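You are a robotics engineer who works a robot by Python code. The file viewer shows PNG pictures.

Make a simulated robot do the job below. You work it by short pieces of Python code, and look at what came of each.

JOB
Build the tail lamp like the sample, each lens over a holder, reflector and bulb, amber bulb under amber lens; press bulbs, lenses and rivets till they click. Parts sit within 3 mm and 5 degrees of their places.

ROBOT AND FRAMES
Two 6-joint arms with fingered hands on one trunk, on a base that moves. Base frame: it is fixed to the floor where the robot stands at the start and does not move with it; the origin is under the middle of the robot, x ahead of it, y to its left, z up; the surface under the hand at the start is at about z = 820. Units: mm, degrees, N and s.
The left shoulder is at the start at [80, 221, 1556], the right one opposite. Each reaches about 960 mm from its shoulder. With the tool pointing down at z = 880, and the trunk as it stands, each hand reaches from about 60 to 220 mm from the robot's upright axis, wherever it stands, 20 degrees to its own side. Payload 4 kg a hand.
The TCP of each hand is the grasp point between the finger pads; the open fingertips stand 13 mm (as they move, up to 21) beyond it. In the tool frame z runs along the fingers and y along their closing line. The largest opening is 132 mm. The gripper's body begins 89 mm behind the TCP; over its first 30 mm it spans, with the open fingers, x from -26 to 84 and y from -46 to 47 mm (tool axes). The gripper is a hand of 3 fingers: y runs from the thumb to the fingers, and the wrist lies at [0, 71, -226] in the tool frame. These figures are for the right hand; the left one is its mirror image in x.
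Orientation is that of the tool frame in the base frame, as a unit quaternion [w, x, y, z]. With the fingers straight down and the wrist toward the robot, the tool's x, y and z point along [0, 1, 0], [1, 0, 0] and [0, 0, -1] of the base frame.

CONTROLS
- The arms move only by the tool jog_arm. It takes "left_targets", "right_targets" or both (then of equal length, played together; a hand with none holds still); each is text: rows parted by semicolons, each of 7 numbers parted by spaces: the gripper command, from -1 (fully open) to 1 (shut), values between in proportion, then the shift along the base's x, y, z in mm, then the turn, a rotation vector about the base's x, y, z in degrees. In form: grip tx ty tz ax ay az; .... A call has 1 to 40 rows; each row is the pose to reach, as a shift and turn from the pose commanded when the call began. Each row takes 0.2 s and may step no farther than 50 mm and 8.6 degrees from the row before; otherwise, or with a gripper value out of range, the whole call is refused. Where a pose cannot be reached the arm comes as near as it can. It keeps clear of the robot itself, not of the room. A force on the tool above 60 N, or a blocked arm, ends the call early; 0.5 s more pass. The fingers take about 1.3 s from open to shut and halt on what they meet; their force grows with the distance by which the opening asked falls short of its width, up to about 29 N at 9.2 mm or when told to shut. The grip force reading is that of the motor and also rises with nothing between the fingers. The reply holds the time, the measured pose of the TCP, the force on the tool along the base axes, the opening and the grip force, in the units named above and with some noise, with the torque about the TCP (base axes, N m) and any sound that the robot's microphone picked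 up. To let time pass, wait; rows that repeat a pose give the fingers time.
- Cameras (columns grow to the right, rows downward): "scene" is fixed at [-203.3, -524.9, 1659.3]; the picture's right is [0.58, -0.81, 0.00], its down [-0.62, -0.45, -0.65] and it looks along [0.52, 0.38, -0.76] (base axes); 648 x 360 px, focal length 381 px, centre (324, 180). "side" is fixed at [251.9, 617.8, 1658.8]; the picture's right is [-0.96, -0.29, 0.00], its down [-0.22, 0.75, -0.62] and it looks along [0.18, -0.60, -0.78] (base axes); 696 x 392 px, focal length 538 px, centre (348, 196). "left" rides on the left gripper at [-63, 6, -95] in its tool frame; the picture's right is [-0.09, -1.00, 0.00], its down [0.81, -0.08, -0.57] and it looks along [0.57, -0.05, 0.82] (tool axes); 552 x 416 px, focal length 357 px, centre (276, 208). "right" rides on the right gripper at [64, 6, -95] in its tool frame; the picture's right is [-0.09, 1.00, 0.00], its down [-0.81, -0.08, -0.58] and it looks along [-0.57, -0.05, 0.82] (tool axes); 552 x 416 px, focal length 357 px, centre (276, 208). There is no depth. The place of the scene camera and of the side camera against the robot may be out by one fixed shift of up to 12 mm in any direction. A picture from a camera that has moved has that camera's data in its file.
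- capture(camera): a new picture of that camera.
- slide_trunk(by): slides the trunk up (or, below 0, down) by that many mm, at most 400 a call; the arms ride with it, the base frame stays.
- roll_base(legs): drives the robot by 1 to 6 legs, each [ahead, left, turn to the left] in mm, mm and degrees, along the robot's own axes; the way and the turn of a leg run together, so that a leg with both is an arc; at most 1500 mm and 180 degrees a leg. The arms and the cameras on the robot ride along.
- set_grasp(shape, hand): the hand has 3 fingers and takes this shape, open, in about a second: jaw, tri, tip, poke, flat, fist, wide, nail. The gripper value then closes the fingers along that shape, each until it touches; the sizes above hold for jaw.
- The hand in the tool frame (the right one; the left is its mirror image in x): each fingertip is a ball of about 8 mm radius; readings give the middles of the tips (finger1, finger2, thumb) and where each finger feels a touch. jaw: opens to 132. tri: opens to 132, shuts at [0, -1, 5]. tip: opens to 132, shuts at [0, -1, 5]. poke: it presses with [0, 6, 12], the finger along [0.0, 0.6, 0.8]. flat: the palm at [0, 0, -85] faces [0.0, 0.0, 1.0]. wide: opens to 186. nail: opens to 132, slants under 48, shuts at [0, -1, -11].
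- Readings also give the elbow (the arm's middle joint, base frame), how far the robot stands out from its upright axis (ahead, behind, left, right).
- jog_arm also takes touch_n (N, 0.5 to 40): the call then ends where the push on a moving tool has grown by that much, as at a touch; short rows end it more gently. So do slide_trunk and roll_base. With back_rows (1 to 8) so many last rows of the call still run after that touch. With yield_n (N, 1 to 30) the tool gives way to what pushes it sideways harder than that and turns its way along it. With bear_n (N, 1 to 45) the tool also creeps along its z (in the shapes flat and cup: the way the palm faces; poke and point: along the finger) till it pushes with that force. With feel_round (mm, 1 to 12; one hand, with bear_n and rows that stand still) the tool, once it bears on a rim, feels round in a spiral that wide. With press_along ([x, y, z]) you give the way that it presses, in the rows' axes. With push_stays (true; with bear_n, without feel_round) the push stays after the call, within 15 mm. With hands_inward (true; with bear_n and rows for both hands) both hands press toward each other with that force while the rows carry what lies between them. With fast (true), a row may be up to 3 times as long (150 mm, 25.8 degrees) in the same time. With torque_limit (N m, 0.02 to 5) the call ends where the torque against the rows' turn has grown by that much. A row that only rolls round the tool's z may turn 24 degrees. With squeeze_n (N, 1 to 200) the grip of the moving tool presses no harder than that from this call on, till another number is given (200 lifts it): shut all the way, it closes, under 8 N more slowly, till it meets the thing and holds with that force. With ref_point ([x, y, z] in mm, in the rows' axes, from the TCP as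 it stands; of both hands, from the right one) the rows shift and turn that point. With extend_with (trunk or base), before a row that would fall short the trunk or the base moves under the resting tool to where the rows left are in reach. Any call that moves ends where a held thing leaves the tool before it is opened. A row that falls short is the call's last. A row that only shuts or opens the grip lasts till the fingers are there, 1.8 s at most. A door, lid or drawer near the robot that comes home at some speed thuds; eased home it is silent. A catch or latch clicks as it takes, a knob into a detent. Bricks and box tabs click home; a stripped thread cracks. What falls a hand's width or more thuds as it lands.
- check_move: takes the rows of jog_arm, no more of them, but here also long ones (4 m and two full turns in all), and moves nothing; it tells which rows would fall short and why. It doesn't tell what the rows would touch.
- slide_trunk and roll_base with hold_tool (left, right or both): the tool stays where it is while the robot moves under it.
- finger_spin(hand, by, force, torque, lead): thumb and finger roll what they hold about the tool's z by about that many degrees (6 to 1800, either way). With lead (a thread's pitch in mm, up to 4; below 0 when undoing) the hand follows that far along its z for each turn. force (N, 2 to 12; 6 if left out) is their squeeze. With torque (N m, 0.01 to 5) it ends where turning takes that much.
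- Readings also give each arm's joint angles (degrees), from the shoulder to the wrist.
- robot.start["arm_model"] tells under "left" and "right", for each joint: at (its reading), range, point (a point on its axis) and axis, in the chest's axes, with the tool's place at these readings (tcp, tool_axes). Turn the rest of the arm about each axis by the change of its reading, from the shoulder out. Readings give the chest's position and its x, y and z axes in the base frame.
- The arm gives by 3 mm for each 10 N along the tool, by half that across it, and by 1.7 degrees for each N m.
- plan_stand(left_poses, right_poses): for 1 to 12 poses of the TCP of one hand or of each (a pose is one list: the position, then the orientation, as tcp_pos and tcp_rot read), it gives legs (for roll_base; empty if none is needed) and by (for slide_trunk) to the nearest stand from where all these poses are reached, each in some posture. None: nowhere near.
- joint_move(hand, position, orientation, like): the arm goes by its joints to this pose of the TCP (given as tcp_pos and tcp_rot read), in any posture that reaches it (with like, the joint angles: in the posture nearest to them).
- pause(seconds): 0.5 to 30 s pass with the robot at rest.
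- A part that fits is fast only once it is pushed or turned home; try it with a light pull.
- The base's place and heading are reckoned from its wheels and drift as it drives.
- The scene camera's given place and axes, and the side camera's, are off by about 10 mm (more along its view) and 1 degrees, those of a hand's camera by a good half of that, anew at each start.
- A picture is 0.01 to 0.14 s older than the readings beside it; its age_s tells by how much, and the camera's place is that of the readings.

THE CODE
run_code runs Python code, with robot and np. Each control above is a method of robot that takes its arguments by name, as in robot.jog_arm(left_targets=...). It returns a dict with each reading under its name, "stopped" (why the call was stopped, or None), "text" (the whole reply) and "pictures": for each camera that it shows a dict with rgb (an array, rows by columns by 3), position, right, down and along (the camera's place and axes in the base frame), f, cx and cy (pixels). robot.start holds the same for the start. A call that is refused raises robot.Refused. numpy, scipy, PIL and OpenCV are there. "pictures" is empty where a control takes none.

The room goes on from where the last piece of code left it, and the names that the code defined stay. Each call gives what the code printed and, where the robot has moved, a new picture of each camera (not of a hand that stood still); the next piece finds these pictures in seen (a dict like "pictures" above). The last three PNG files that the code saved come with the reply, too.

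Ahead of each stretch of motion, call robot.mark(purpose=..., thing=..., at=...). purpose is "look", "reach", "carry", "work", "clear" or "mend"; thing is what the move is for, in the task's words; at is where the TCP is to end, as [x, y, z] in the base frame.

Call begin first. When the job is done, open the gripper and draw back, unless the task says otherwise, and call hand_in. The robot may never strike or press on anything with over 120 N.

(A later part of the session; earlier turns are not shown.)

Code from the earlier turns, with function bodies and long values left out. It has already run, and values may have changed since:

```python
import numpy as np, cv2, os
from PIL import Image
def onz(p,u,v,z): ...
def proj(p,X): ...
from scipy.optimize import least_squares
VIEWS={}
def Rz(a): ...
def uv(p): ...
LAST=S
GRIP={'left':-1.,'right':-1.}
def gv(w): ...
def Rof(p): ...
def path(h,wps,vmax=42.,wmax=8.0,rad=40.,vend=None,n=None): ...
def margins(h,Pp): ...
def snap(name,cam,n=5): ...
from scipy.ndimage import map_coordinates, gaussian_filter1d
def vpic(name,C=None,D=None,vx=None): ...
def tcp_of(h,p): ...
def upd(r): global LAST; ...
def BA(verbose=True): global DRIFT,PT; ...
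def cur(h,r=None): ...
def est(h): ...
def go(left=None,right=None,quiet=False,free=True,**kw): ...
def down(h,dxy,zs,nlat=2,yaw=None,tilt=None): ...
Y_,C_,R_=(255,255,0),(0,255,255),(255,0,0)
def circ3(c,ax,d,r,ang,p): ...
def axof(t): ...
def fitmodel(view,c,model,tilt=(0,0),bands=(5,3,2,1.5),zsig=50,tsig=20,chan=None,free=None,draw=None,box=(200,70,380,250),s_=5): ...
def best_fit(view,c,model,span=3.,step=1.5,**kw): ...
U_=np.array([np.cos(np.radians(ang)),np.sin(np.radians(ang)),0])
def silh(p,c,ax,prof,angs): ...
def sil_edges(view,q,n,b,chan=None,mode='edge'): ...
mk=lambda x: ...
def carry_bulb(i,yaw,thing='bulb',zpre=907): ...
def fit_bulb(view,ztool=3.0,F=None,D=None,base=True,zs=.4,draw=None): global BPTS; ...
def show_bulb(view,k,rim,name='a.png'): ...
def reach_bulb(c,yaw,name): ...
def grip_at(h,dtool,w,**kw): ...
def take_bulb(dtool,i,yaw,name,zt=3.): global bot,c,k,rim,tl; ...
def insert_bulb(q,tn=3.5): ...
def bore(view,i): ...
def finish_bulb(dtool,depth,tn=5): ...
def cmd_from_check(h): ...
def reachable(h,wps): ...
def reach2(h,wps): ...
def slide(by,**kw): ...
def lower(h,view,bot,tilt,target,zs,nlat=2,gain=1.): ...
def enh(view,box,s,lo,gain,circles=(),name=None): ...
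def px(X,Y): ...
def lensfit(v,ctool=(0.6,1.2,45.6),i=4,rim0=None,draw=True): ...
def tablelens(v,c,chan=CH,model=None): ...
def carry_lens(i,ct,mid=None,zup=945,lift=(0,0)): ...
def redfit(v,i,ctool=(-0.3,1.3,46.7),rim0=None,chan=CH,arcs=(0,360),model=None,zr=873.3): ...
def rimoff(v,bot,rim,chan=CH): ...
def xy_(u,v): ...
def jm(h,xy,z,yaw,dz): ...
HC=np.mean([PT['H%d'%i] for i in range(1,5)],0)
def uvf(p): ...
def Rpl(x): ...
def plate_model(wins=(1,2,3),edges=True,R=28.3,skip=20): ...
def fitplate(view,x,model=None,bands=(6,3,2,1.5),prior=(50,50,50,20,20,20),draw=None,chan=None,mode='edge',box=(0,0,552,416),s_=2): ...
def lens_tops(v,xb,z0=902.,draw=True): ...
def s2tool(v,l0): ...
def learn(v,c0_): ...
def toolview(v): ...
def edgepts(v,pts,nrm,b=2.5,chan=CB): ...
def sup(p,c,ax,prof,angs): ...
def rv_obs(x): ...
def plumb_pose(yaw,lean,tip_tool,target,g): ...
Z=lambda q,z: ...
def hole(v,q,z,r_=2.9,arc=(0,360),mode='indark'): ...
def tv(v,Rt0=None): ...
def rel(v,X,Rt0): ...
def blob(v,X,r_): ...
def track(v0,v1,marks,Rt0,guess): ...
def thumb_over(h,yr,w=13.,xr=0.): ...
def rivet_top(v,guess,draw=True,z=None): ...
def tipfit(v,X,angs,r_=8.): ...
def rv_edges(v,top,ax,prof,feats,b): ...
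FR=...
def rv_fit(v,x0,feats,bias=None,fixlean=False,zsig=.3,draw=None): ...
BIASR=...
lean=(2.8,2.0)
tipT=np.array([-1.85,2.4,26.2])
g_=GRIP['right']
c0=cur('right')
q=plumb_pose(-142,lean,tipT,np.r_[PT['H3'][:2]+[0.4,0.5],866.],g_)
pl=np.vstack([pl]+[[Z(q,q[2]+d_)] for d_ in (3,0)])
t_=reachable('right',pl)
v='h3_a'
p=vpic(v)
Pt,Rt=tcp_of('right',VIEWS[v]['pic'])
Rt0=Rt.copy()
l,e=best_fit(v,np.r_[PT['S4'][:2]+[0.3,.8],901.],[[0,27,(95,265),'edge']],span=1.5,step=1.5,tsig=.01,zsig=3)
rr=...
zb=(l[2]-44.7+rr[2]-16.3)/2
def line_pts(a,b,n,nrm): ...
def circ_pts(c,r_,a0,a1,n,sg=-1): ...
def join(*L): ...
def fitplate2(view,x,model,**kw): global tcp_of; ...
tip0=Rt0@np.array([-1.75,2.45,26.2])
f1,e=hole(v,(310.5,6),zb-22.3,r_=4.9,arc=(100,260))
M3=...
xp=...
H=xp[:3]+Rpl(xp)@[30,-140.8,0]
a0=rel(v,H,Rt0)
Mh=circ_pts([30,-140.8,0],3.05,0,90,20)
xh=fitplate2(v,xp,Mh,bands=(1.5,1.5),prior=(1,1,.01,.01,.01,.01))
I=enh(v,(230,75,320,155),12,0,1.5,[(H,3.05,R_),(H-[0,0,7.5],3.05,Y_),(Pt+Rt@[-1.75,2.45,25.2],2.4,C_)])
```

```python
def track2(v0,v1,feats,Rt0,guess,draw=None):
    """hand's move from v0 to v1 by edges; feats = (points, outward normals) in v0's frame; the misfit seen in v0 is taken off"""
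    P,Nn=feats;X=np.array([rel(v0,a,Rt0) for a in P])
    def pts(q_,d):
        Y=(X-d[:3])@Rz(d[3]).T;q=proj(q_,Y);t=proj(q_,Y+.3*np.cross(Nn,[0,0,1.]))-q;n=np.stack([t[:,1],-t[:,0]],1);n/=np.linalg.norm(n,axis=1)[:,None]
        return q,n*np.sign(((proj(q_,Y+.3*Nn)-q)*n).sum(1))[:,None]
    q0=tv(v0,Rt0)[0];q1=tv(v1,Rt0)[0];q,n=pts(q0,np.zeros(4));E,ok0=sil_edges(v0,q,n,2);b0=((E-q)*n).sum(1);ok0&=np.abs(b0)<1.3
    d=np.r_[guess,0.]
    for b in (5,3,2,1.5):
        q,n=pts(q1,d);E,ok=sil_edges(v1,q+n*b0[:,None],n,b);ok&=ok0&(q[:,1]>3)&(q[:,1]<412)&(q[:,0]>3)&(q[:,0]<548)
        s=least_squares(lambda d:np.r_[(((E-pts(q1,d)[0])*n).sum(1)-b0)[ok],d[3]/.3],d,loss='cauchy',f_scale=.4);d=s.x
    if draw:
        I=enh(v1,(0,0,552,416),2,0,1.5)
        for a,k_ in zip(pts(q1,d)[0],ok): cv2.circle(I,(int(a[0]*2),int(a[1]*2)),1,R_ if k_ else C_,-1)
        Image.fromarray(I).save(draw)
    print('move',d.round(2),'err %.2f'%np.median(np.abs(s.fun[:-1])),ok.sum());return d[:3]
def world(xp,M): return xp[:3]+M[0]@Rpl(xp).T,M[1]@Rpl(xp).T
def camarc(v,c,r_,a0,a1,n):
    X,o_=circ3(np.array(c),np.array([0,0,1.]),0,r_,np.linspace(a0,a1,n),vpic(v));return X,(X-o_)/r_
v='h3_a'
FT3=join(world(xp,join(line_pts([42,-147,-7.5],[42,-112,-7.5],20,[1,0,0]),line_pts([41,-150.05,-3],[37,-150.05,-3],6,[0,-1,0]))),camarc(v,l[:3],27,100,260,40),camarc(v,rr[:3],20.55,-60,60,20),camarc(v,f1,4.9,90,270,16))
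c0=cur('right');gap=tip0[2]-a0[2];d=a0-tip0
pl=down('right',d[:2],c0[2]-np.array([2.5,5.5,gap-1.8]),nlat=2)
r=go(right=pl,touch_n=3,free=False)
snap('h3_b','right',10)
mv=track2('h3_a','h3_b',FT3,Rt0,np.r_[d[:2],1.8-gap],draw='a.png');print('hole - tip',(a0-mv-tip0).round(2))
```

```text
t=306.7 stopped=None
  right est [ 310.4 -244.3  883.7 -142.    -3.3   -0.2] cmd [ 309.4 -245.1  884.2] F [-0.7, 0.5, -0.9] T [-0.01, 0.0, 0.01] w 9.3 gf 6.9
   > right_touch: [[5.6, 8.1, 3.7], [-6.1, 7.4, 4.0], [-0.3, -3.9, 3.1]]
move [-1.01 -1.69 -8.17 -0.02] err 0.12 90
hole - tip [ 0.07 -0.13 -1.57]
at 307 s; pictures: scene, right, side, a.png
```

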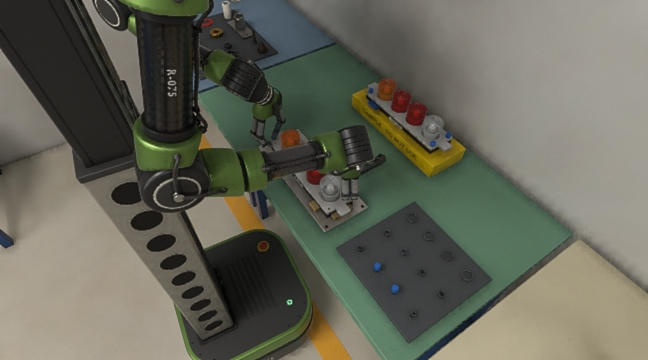

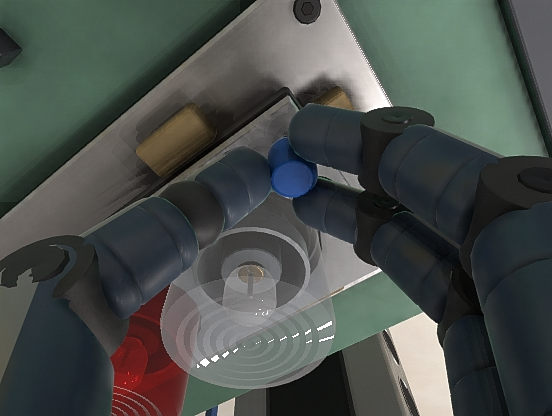

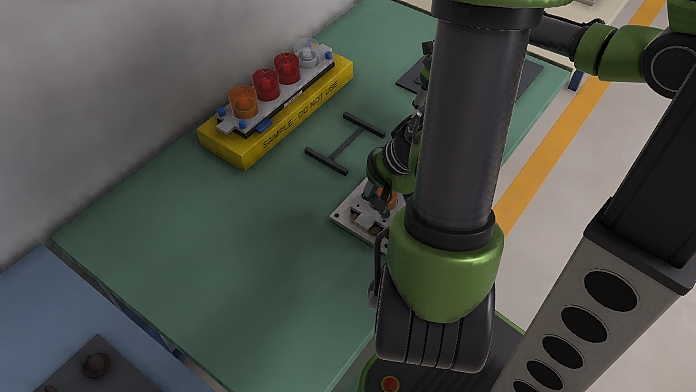

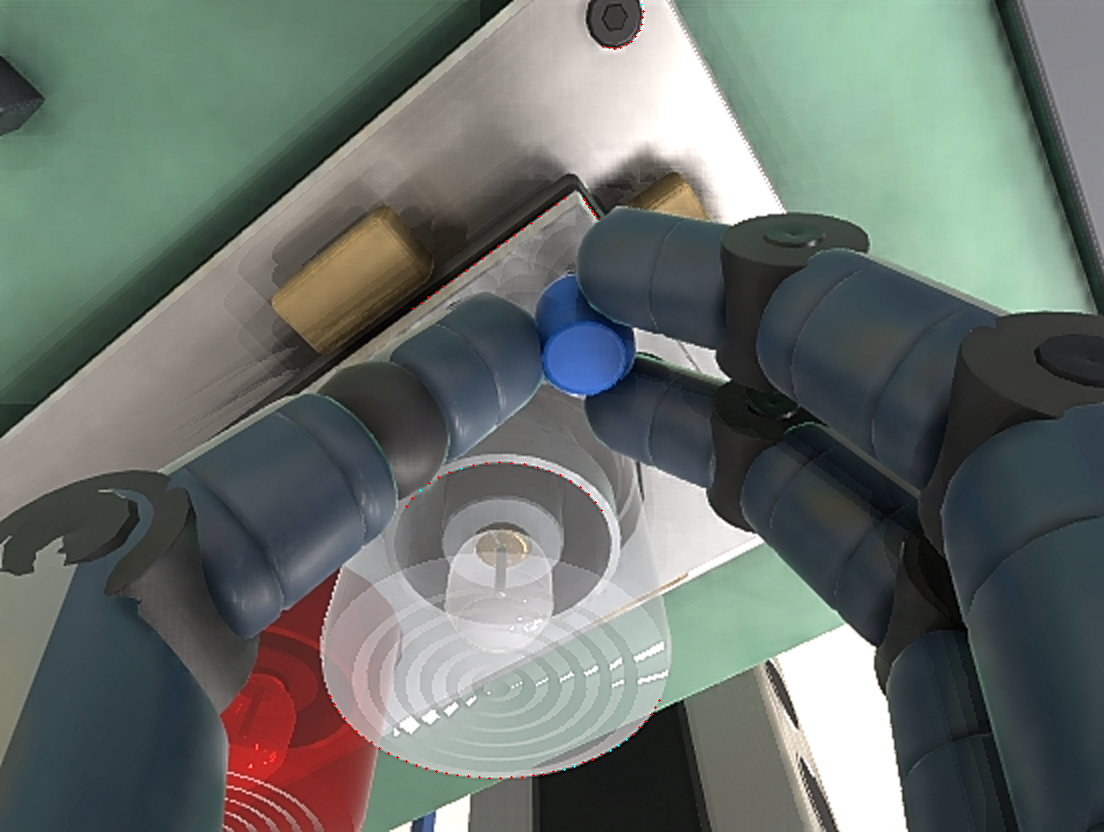

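```python
robot.mark(purpose='work',thing='rivet',at=[309,-245,870])
c0=cur('right');pl=down('right',(0.05,-0.1),c0[2]-np.array([1,2.2,3.6,5.4,7.2,9,10.6,12,13.3,14.6,15.9,17.2]),nlat=1)
r=go(right=pl,touch_n=5,free=False)
snap('h3_c','right',10)
FT3b=join(world(xp,line_pts([41,-150.05,-3],[38,-150.05,-3],6,[0,-1,0])),world(xp,line_pts([42,-147,-7.5],[42,-125,-7.5],14,[1,0,0])),camarc('h3_a',l[:3],27,100,135,14),camarc('h3_a',l[:3],27,225,260,14),camarc('h3_a',rr[:3],20.55,-60,60,20),camarc('h3_a',f1,4.9,90,270,16))
mv2=track2('h3_a','h3_c',FT3b,Rt0,mv+np.r_[0,0,est('right')[2]-883.9],draw='a.png');print('hole - tip',(a0-mv2-tip0).round(2))
xc,tipc,_=rv_fit('h3_c',[-.4,3.2,.9,3,2],FR,bias=BIASR,zsig=.5,draw='b.png')
```

```text
t=308.4 stopped=stopped in row 6 (right hand): the force on the tool changed by as much as was asked; the commanded pose now lies on the row's line, as far along as the tool got
  right est [ 310.  -245.1  880.2 -142.    -3.3   -0.2] cmd [ 310.  -245.1  880.2] F [0.6, 0.4, -1.1] T [-0.01, -0.02, 0.04] w 8.8 gf 7.1
   > right_touch: [[7.1, 6.9, 4.2], [-7.0, 5.9, 3.6], [2.3, -4.1, 3.0]]
   > stopped in row 6 (right hand): the force on the tool changed by as much as was asked; the commanded pose now lies on the row's line, as far along as the tool got
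move [ -0.3   -2.94 -12.02  -0.05] err 0.19 75
hole - tip [-0.64  1.12  2.28]
h3_c top [ 2.29  2.86 -4.77] lean [ 7.5 -2.9] tip [-1.    4.14 20.28] err 0.34
at 308 s; pictures: scene, right, side, a.png, b.png
```

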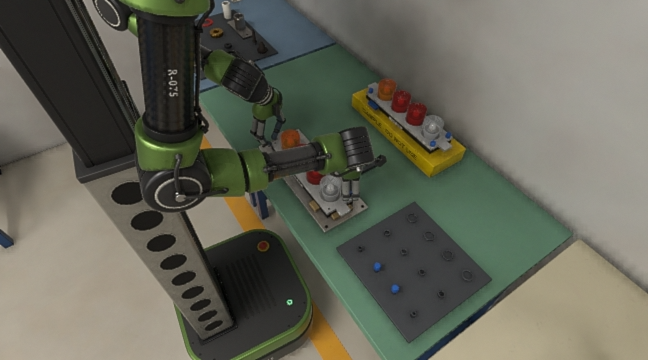

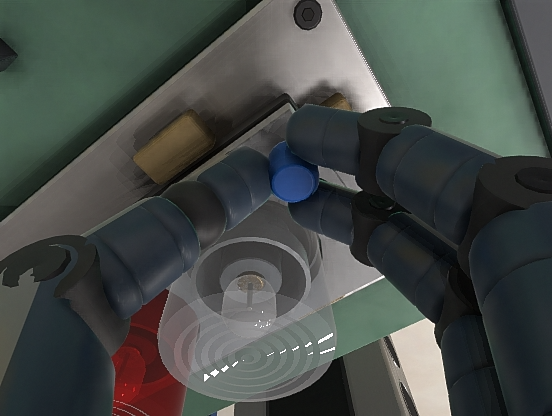

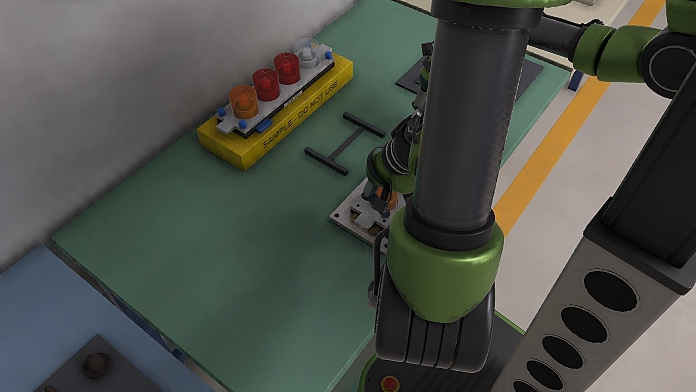

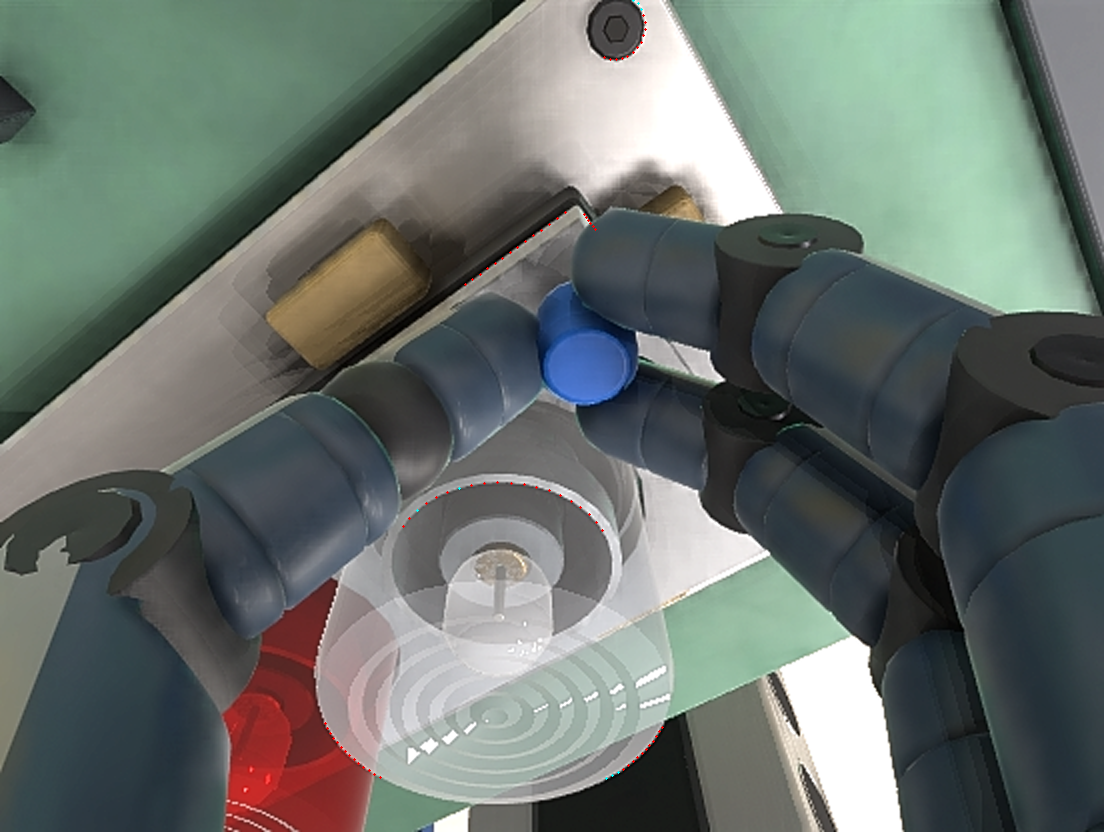

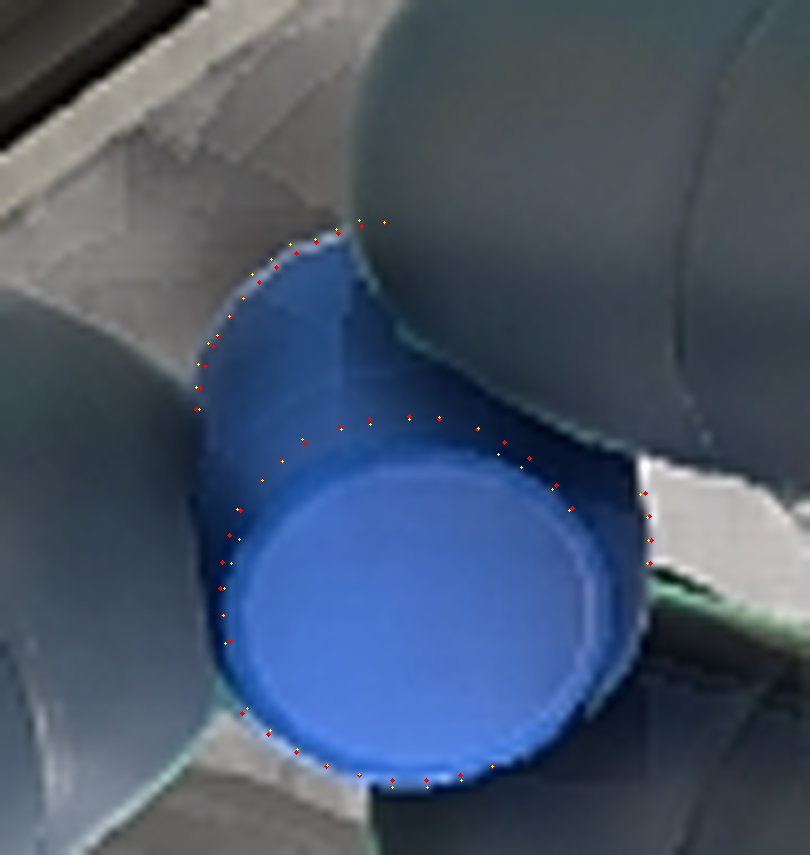

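```python
Image.fromarray(np.hstack([enh('h3_b',(255,120,330,210),9,0,1.7),enh('h3_c',(255,120,330,210),9,0,1.7)])).save('a.png')
def flatfit(v,q,z):
    """the light flat top of the head, as an ellipse of free size -> its depth"""
    p=vpic(v);Pt,Rt=tcp_of(VIEWS[v]['cam'],VIEWS[v]['pic']);c=onz(p,*q,Pt[2]-z)
    x,e=fitmodel(v,c,[[0,5.9,(0,360),'inbright']],bands=(2,1.5,1.2),tsig=.01,zsig=.01,chan=(1,.6,0));y,e=fitmodel(v,x[:3],[[0,5.9,(0,360),'inbright']],free=[(0,1)],bands=(1.5,1.2),chan=(1,.6,0))
    return proj(p,x[:3]).round(2),y[5].round(2),round(e,2)
print(flatfit('h3_b',(293,178.5),.9),flatfit('h3_c',(293.8,183),.9))
for z_ in (-1.,-1.7,-2.4):
    xc,tipc,_=rv_fit('h3_c',[-.6+(0.9-z_)*.2,3.4,z_,3,0],FR,bias=BIASR,zsig=.02,draw='b.png' if z_==-1.7 else None)
    print('   hole - tip',(a0-mv2-Rt0@tipc).round(2))
print(LAST['right_fingertips'])
```

```text
(array([292.88, 180.11]), np.float64(5.77), 0.48) (array([294.66, 184.02]), np.float64(5.91), 0.29)
h3_c top [-0.74  3.46 -1.  ] lean [2.9 1.8] tip [-2.04  2.66 24.25] err 0.37
   hole - tip [-0.28  0.91  0.34]
h3_c top [-0.32  3.44 -1.7 ] lean [3.5 1.4] tip [-1.87  2.81 23.54] err 0.27
   hole - tip [-0.27  1.09 -0.38]
h3_c top [ 0.07  3.4  -2.4 ] lean [1.9 0.6] tip [-0.75  3.11 22.89] err 0.31
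   hole - tip [-0.72  2.13 -1.1 ]
[[12.6, 9.8, 4.7], [-12.6, 8.9, 4.4], [0.2, -9.3, 3.6]]
at 308 s; pictures: a.png, b.png
```

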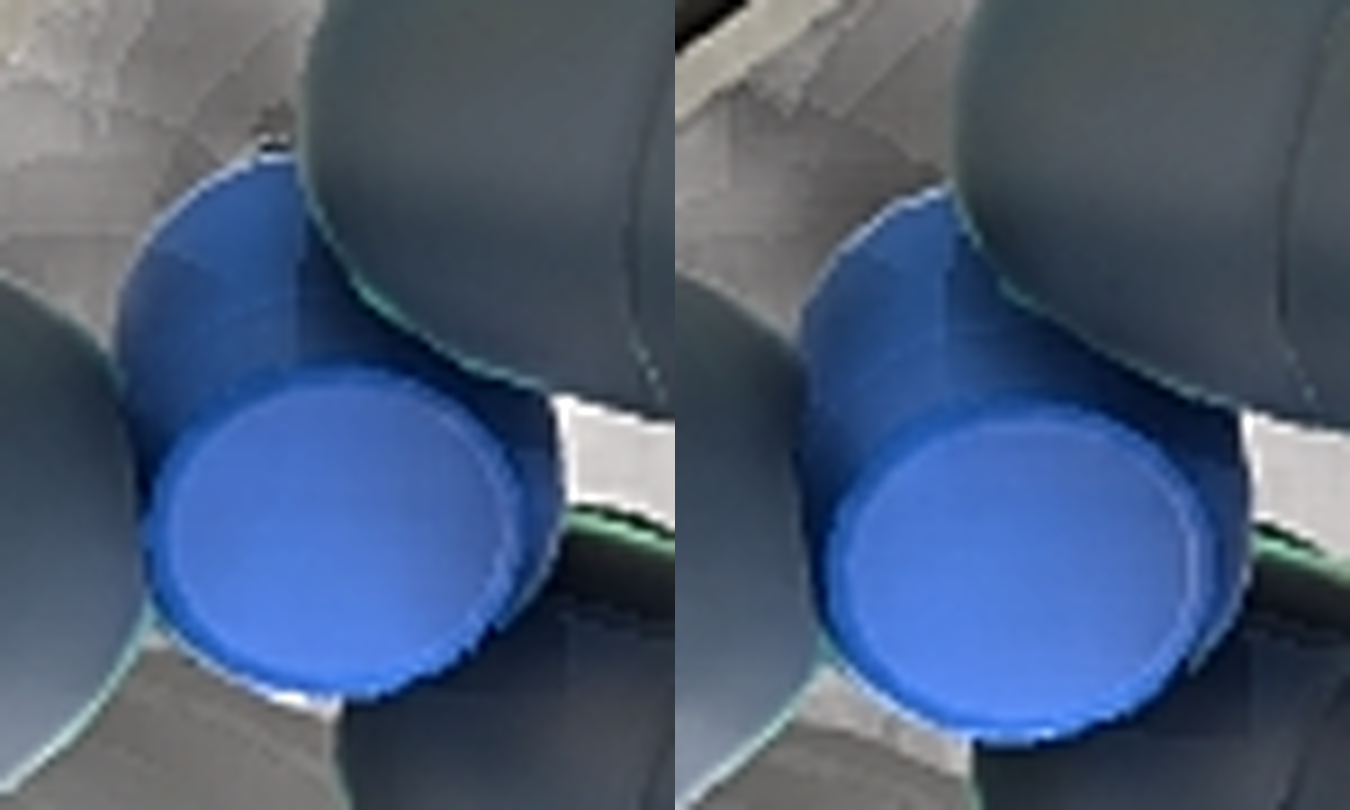

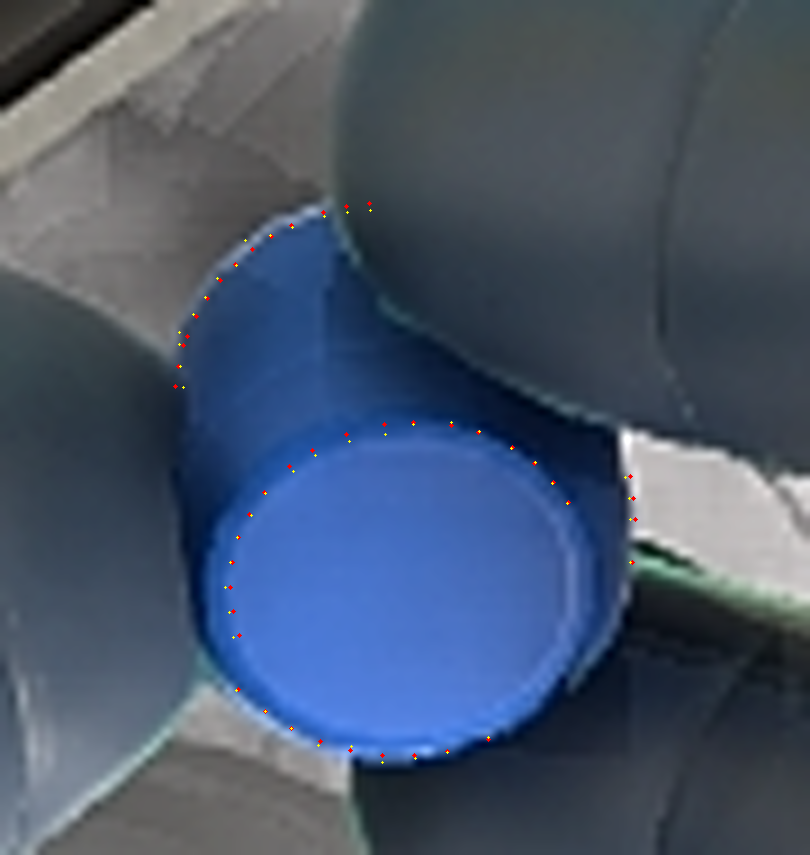

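```python
tip0=Rt0@np.array([-1.8,2.7,23.8]);d=a0-mv2-tip0;print(d.round(2))
c0=cur('right');r=go(right=down('right',d[:2]*1.1,c0[2]+np.array([0.4]),nlat=1),free=False)
snap('h3_d','right',10)
mv3=track2('h3_a','h3_d',FT3b,Rt0,mv2+np.r_[d[:2],0.3]);print('hole - tip',(a0-mv3-tip0).round(2))
xc,tipc,_=rv_fit('h3_d',[-.4,3.4,-1.5,3,1.5],FR,bias=BIASR,zsig=.02);print('   hole - tip',(a0-mv3-Rt0@tipc).round(2))
Image.fromarray(np.hstack([enh('h3_c',(255,120,330,210),9,0,1.7),enh('h3_d',(255,120,330,210),9,0,1.7)])).save('a.png')
```

```text
[-0.4   1.1  -0.12]
t=309.1 stopped=None
  right est [ 309.1 -244.4  881.  -142.    -3.3   -0.3] cmd [ 309.5 -243.8  880.6] F [-0.4, -0.2, 0.3] T [0.0, -0.02, -0.02] w 6.7 gf 4.5
   > right_touch: [[6.8, 7.2, 4.8], [-7.3, 5.8, 4.0], [1.1, -4.2, 3.4]]
move [ -1.23  -1.7  -11.26  -0.06] err 0.11 74
hole - tip [ 0.53 -0.15 -0.89]
h3_d top [ 0.22  3.03 -1.5 ] lean [5.4 0. ] tip [-2.15  3.01 23.69] err 0.32
   hole - tip [ 0.99 -0.23 -1.  ]
at 309 s; pictures: scene, side, a.png
```

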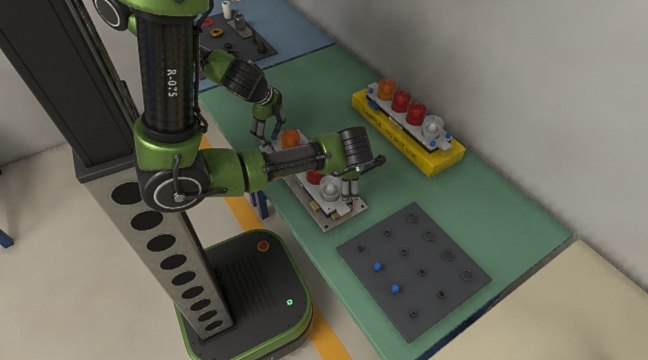

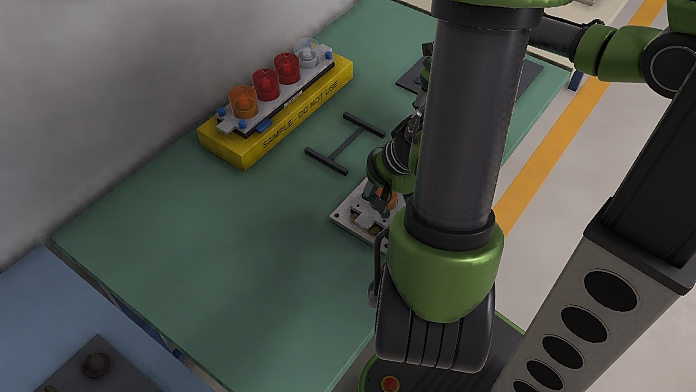

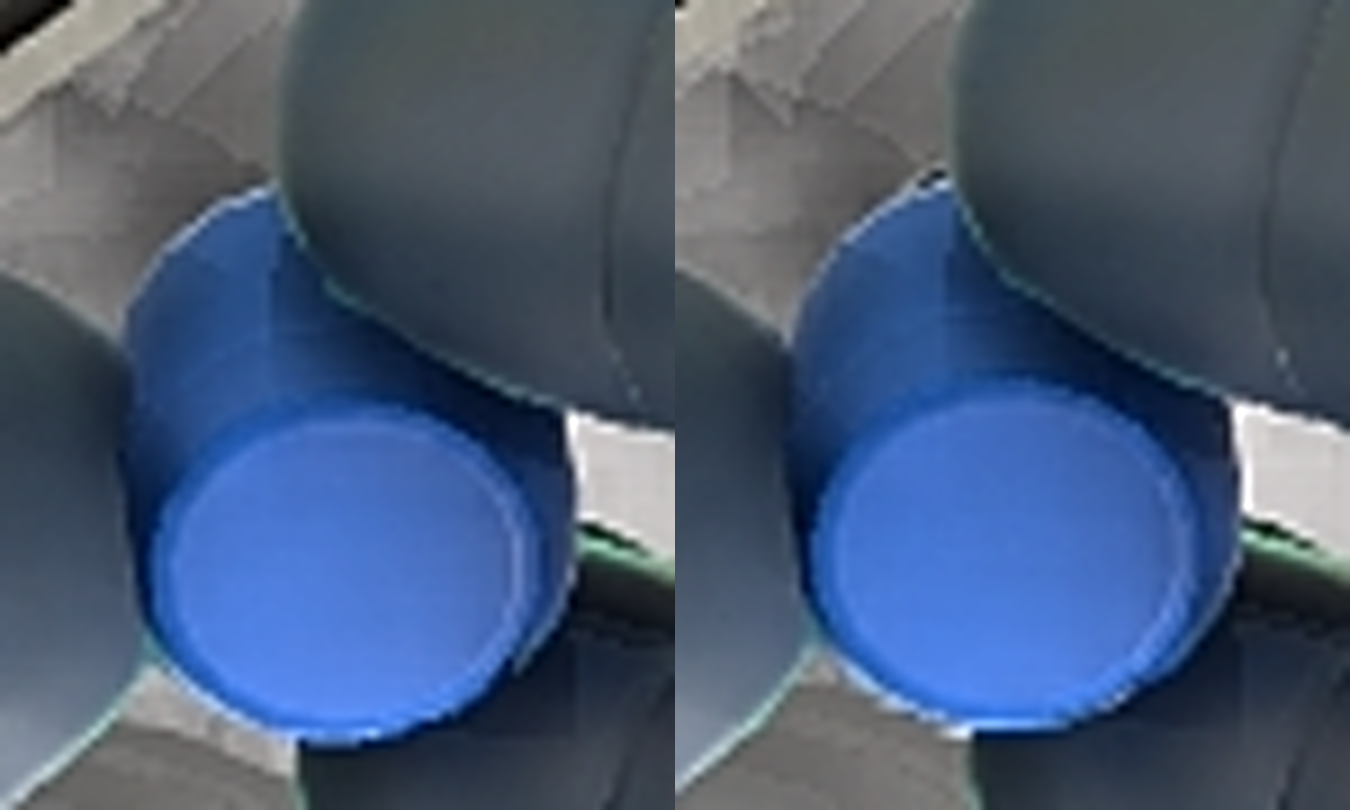

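```python
print(LAST['right_fingertips'])
c0=cur('right');pl=down('right',(0.7,-0.2),c0[2]-np.array([0.3,1.0,1.7,2.4,3.1,3.9]),nlat=1)
r=go(right=pl,touch_n=2.5,free=False)
snap('h3_e','right',10);print(LAST['right_fingertips'])
mv4=track2('h3_a','h3_e',FT3b,Rt0,mv3+np.r_[0.7,-.2,-2.5]);print('hole - tip',(a0-mv4-tip0).round(2))
xc,tipc,_=rv_fit('h3_e',[0,3.2,-1.5,4,1],FR,bias=BIASR,zsig=.02);print('   hole - tip',(a0-mv4-Rt0@tipc).round(2))
Image.fromarray(np.hstack([enh('h3_d',(255,120,330,210),9,0,1.7),enh('h3_e',(255,120,330,210),9,0,1.7)])).save('a.png')
```

```text
[[12.0, 10.0, 5.3], [-12.6, 8.9, 4.4], [-0.1, -11.2, 3.3]]
t=310.6 stopped=None
  right est [ 310.5 -243.7  879.5 -141.9   -3.4   -0.1] cmd [ 310.2 -244.   876.7] F [0.6, -0.3, 1.4] T [-0.04, 0.02, -0.03] w 6.6 gf 5.0
   > right_touch: [[6.6, 6.5, 5.8], [-7.1, 6.0, 4.3], [1.0, -3.8, 2.9]]
[[12.0, 9.3, 4.4], [-12.6, 8.9, 4.4], [-0.1, -11.2, 3.3]]
move [ -0.4   -1.47 -13.63  -0.04] err 0.19 74
hole - tip [-0.3  -0.37  1.48]
h3_e top [-0.15  2.64 -1.5 ] lean [ 3.2 -1.9] tip [-1.54  3.47 23.75] err 0.39
   hole - tip [0.15 0.31 1.39]
at 311 s; pictures: scene, side, a.png
```

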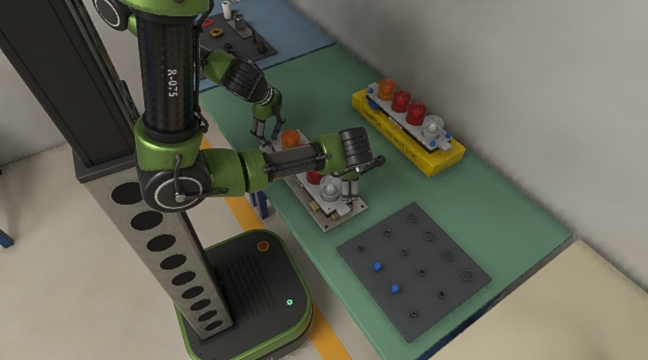

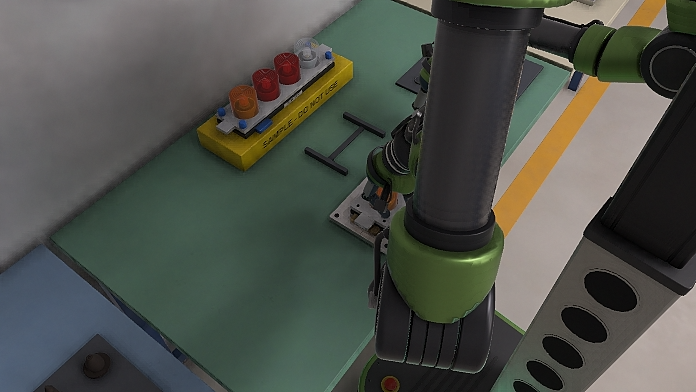

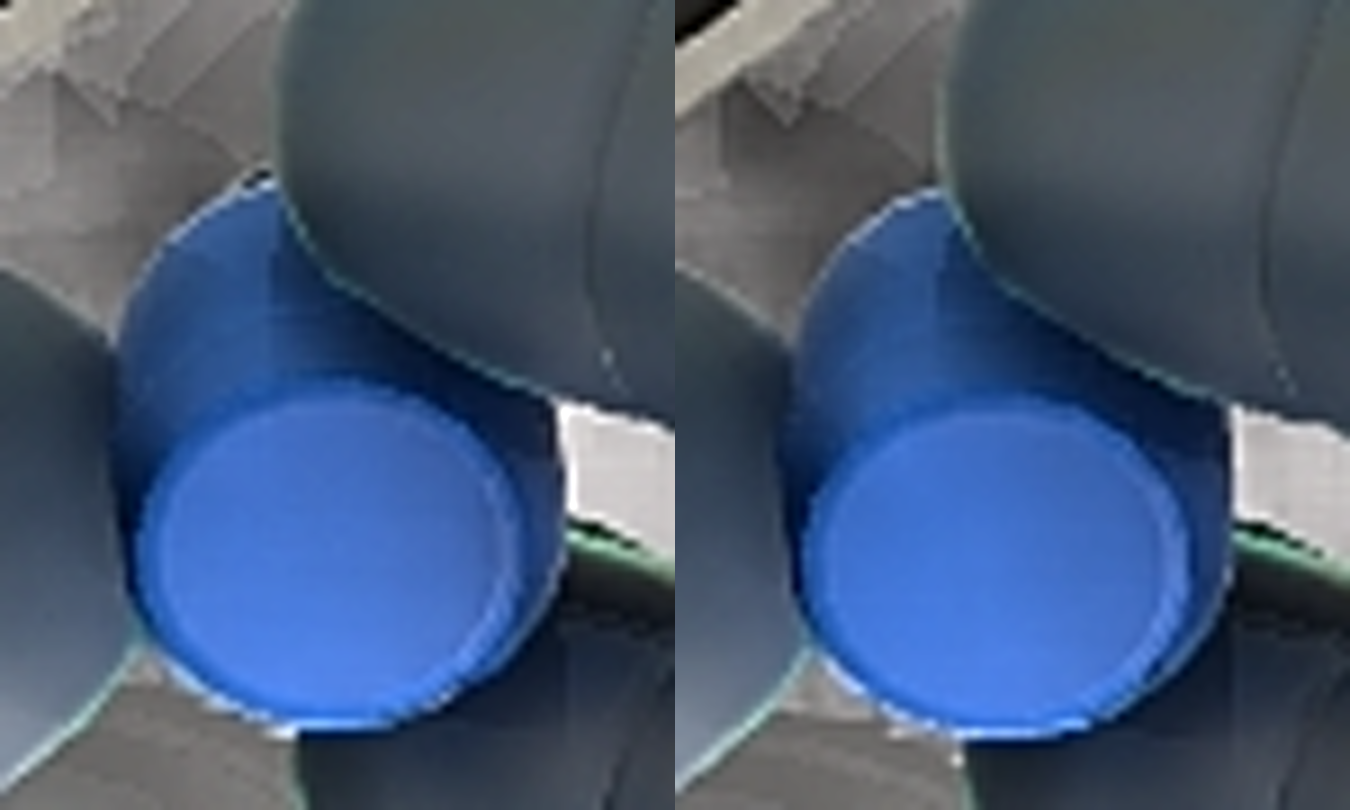

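```python
r=robot.pause(seconds=0.5);print([l_ for l_ in r['text'].split('\n') if 'right' in l_ and ('force' in l_ or 'touch' in l_ or 'torque' in l_ or 'tips' in l_)]);upd(r)
snap('h3_f','right',10)
def head_ecc(v0,v1,q0,rad=21):
    """similarity map of the head's top from v0 to v1 (blue share of the colour)"""
    f=lambda v:cv2.GaussianBlur((VIEWS[v]['pic']['rgb'].astype(np.float32)@np.array([.2,.5,1],np.float32)),(0,0),.8)
    A,B=f(v0),f(v1);Y,X=np.mgrid[-rad:rad+1,-rad-3:rad+4];m=((X/(rad+2.))**2+(Y/(rad-2.))**2<1);X=X[m];Y=Y[m]
    a=map_coordinates(A,[q0[1]+Y,q0[0]+X],order=3);best_=None
    for dy in (0,3,6):
        def res(z):
            b=map_coordinates(B,[q0[1]+z[1]+Y*z[2],q0[0]+z[0]+X*z[2]],order=3);M=np.c_[b,np.ones_like(b),X,Y];return a-M@np.linalg.lstsq(M,a,rcond=None)[0]
        s=least_squares(res,[0,dy,1.],x_scale=[1,1,.05],loss='soft_l1',f_scale=3)
        if best_ is None or s.cost<best_.cost:best_=s
    return best_.x.round(3)
for v in ('r4_c','h3_c','h3_d','h3_e','h3_f'): print(v,head_ecc('h3_b',v,(292.5,179)))
print(track2('h3_a','h3_f',FT3b,Rt0,mv4))
```

```text
['right_ft_force: [0.1, -0.1, 0.7]', 'right_mean force: [-0.16, 0.22, 1.2]', 'right_wrist_torque: [-0.01, 0.01, 0.01]', 'right_gripper_force: 4.6', 'right_fingertips: [[11.8, 10.3, 4.1], [-12.6, 8.9, 4.4], [-0.2, -10.3, 2.7]]', 'right_touch: [[6.7, 7.0, 4.3], [-7.5, 5.5, 3.7], [0.9, -4.2, 3.3]]']
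r4_c [0.01 0.23 1.01]
h3_c [0.85 3.96 1.03]
h3_d [0.01 2.79 1.04]
h3_e [-0.38  3.96  1.04]
h3_f [0.69 3.47 1.05]
move [ -0.98  -0.76 -14.65  -0.05] err 0.17 74
[ -0.98  -0.76 -14.65]
at 311 s; pictures: scene, side
```

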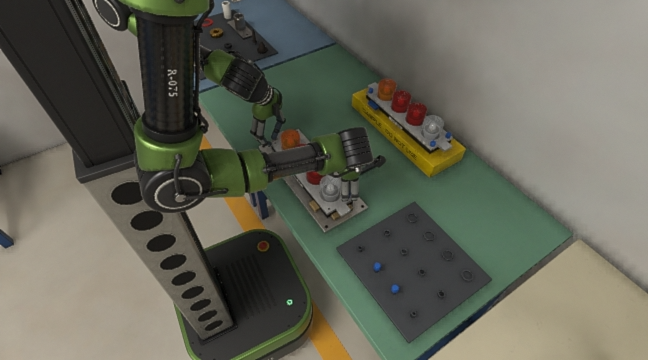

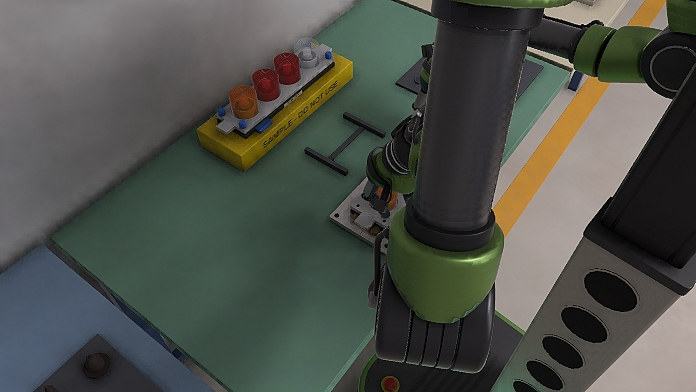

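```python
c0=cur('right');pl=down('right',(0,0),c0[2]-np.array([1,2.5,4,5.5,7,8.2,9.4]),nlat=1)
r=go(right=pl,touch_n=4,free=False)
snap('h3_g','right',10);print(LAST['right_fingertips'])
mv5=track2('h3_a','h3_g',FT3b,Rt0,np.r_[-.7,-1.1,-14.6+est('right')[2]-877.6],draw='a.png');print('hole - tip',(a0-mv5-tip0).round(2))
print(list(head_ecc('h3_b','h3_g',(292.5,179))))
```

```text
t=313.4 stopped=stopped in row 7 (right hand): the force on the tool changed by as much as was asked; the commanded pose now lies on the row's line, as far along as the tool got
  right est [ 309.3 -243.7  871.  -142.    -3.3   -0.2] cmd [ 309.3 -243.7  871. ] F [0.7, 0.2, 1.4] T [0.02, -0.01, -0.02] w 7.6 gf 6.9
   > right_touch: [[7.7, 7.8, 4.3], [-6.4, 5.6, 4.5], [-0.9, -6.1, 6.0]]
   > stopped in row 7 (right hand): the force on the tool changed by as much as was asked; the commanded pose now lies on the row's line, as far along as the tool got
[[11.8, 10.3, 4.1], [-12.6, 8.9, 4.4], [-0.2, -10.3, 2.7]]
move [ -0.89  -0.95 -22.01   0.14] err 0.28 70
hole - tip [ 0.19 -0.9   9.86]
[np.float64(0.683), np.float64(3.261), np.float64(1.057)]
at 313 s; pictures: scene, right, side, a.png
```

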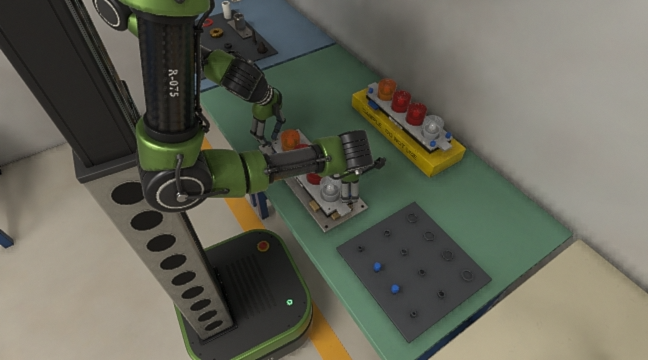

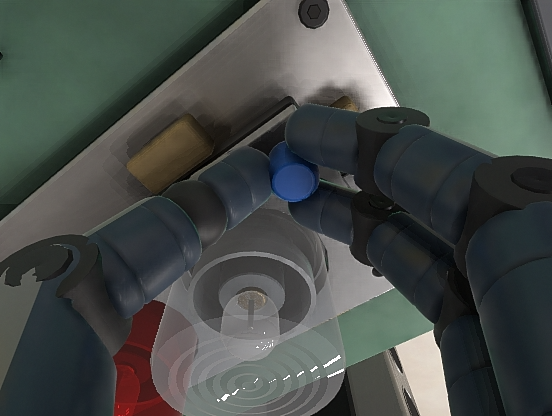

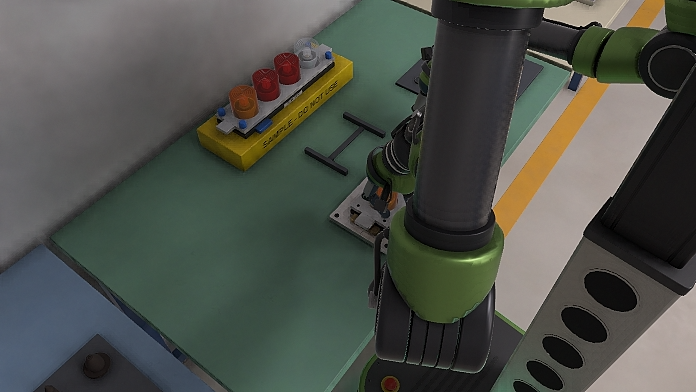

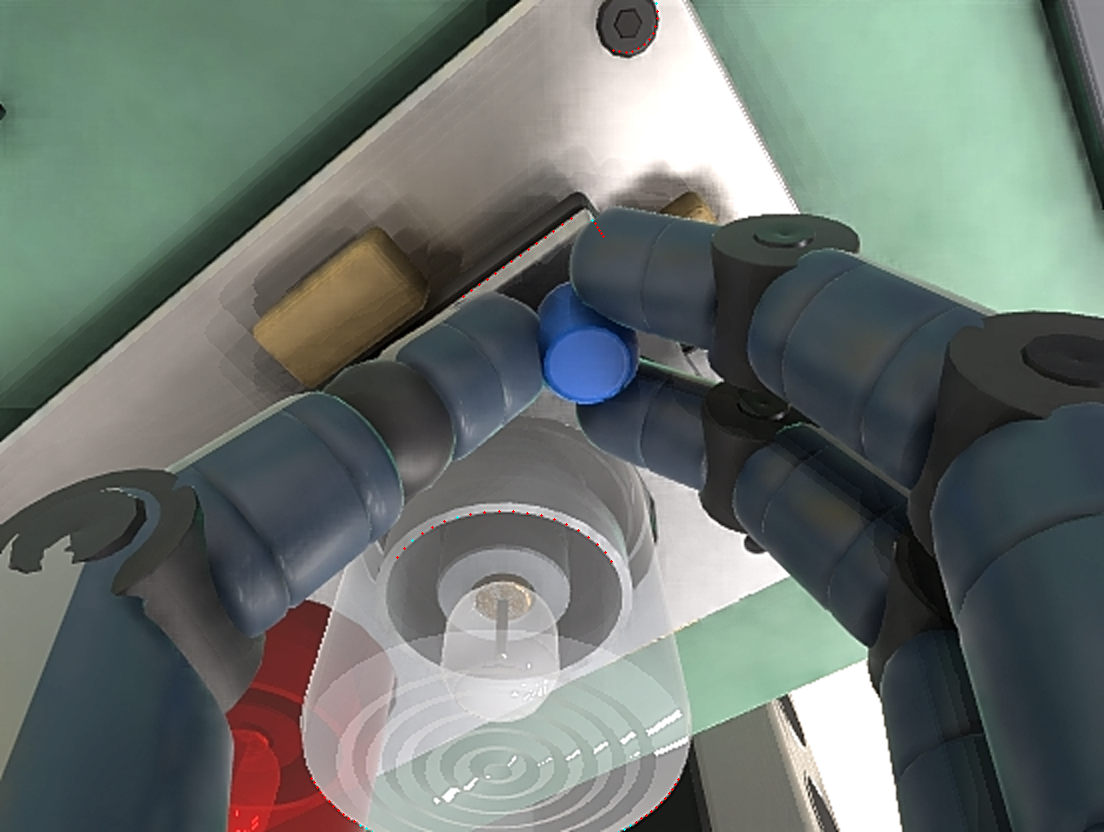

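```python
c0=cur('right');q=c0.copy();q[2]+=0.8;q[6]=gv(28)
r=go(right=[q],free=False);r=go(right=[q],free=False,quiet=True) if LAST['right_width']<25 else r
snap('h3_h','right',8);print(LAST['right_fingertips'],LAST.get('right_touch'))
Pt,Rt=tcp_of('right',VIEWS['h3_h']['pic'])
xc,tipc,_=rv_fit('h3_h',[-.4,3.2,1,3,1.5],FR,bias=BIASR,zsig=.8,draw='a.png')
mv6=track2('h3_a','h3_h',FT3b,Rt0,mv5+[0,0,.8]);print('top above the bezel',(Rt0@xc[:3]-(a0-mv6)).round(2))
```

```text
t=314.7 stopped=None
  right est [ 310.5 -244.2  871.8 -141.9   -3.3   -0.3] cmd [ 309.3 -243.7  871.8] F [-0.6, -1.2, 2.4] T [0.03, 0.0, -0.01] w 27.9 gf 0.1
   > right_touch: [-, -, [-4.3, -24.1, 13.9]]
[[12.3, 20.6, 5.3], [-12.5, 21.8, 5.1], [-0.2, -22.0, 4.0]] [None, None, [-4.3, -24.1, 13.9]]
h3_h top [-2.41  3.59  3.68] lean [2.  3.1] tip [-3.27  2.21 28.93] err 0.13
move [ -0.73  -1.25 -21.05  -0.03] err 0.38 73
top above the bezel [-1.17  1.69 11.19]
at 315 s; pictures: scene, right, side, a.png
```

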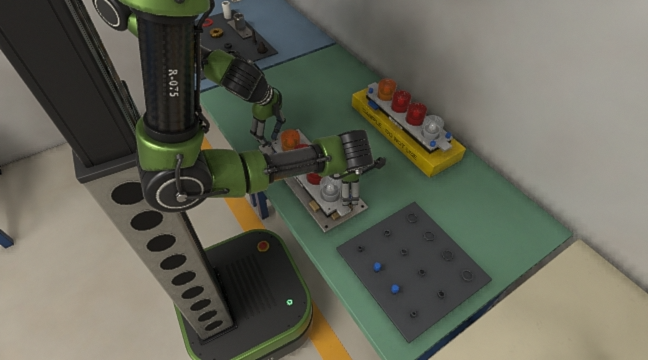

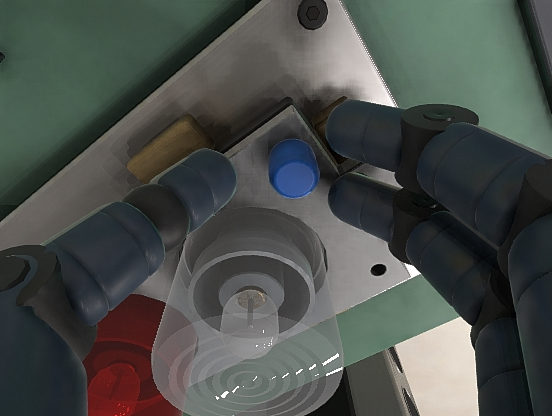

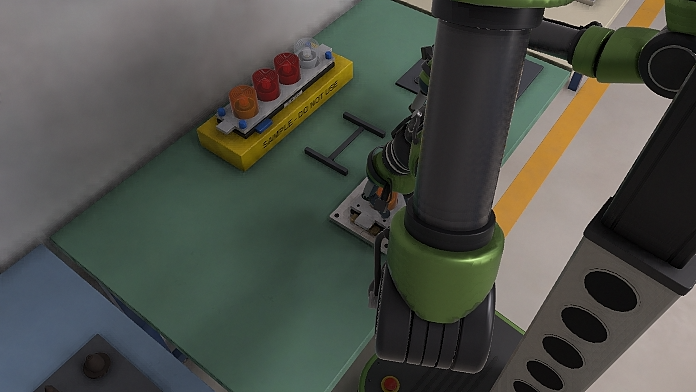

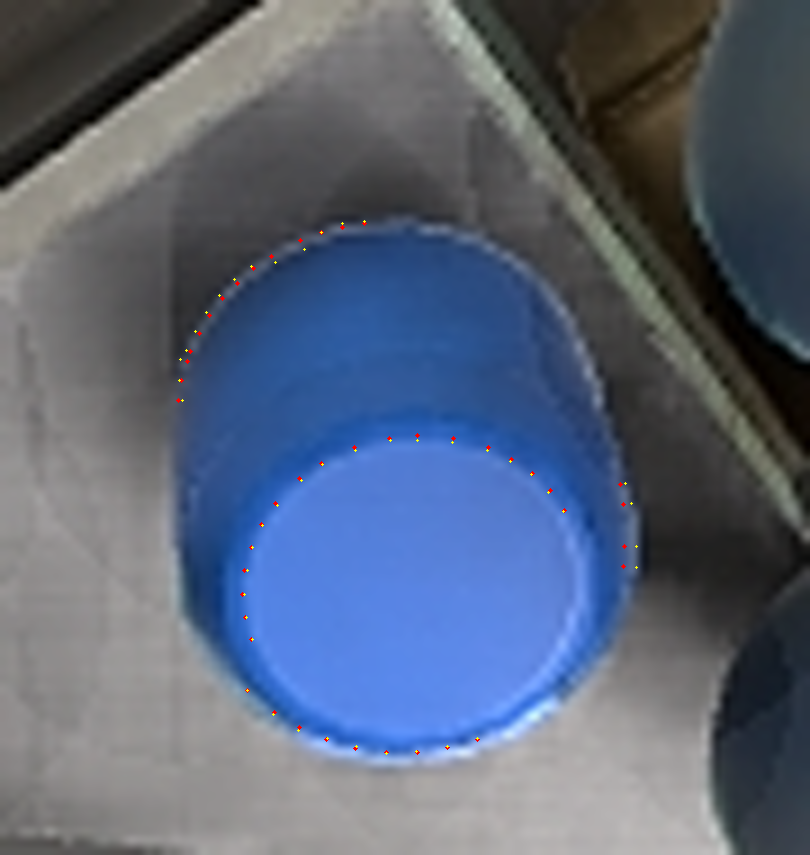

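```python
def thumb_over(h,xr,yr,ztop):
    """hop the thumb tip over the head whose top lies at (xr,yr,ztop) in the tool frame"""
    c0=cur(h);T=np.array([0,-(1-GRIP[h])*33-9.7,13.6]);d=Rof(c0)@(np.array([xr,yr,ztop])-T)
    return np.array([np.r_[c0[:2]+f*d[:2],c0[2]+dz,c0[3:]] for f,dz in ((0,5),(0.12,d[2]+2),(.5,d[2]+5.5),(.88,d[2]+5),(1,d[2]+3))])
pl=thumb_over('right',-1.0,3.5,1.3);print((pl[:,:3]-cur('right')[:3]).round(1));t_=reachable('right',pl);print(t_)
if t_=='ok':
    r=go(right=pl,free=False);snap('h3_i','right',6)
    c0=cur('right');pl=down('right',(0,0),c0[2]-np.array([1.6,3.2,4.5,5.8,7.1,8.4,9.7,11]),nlat=1)
    Image.fromarray(enh('h3_i',(150,100,350,260),5,0,1.6)).save('a.png');print(reachable('right',pl))
```

```text
[[  0.    0.    5. ]
 [ -2.7  -1.8  15.1]
 [-11.   -7.6  18.6]
 [-19.4 -13.4  18.1]
 [-22.1 -15.2  16.1]]
ok
t=316.8 stopped=None
  right est [ 287.  -258.8  886.9 -142.    -3.4   -0.2] cmd [ 287.3 -258.9  887.9] F [0.0, 0.1, -0.4] T [0.02, -0.02, -0.01] w 27.8 gf 0.1
ok
at 317 s; pictures: scene, right, side, a.png
```

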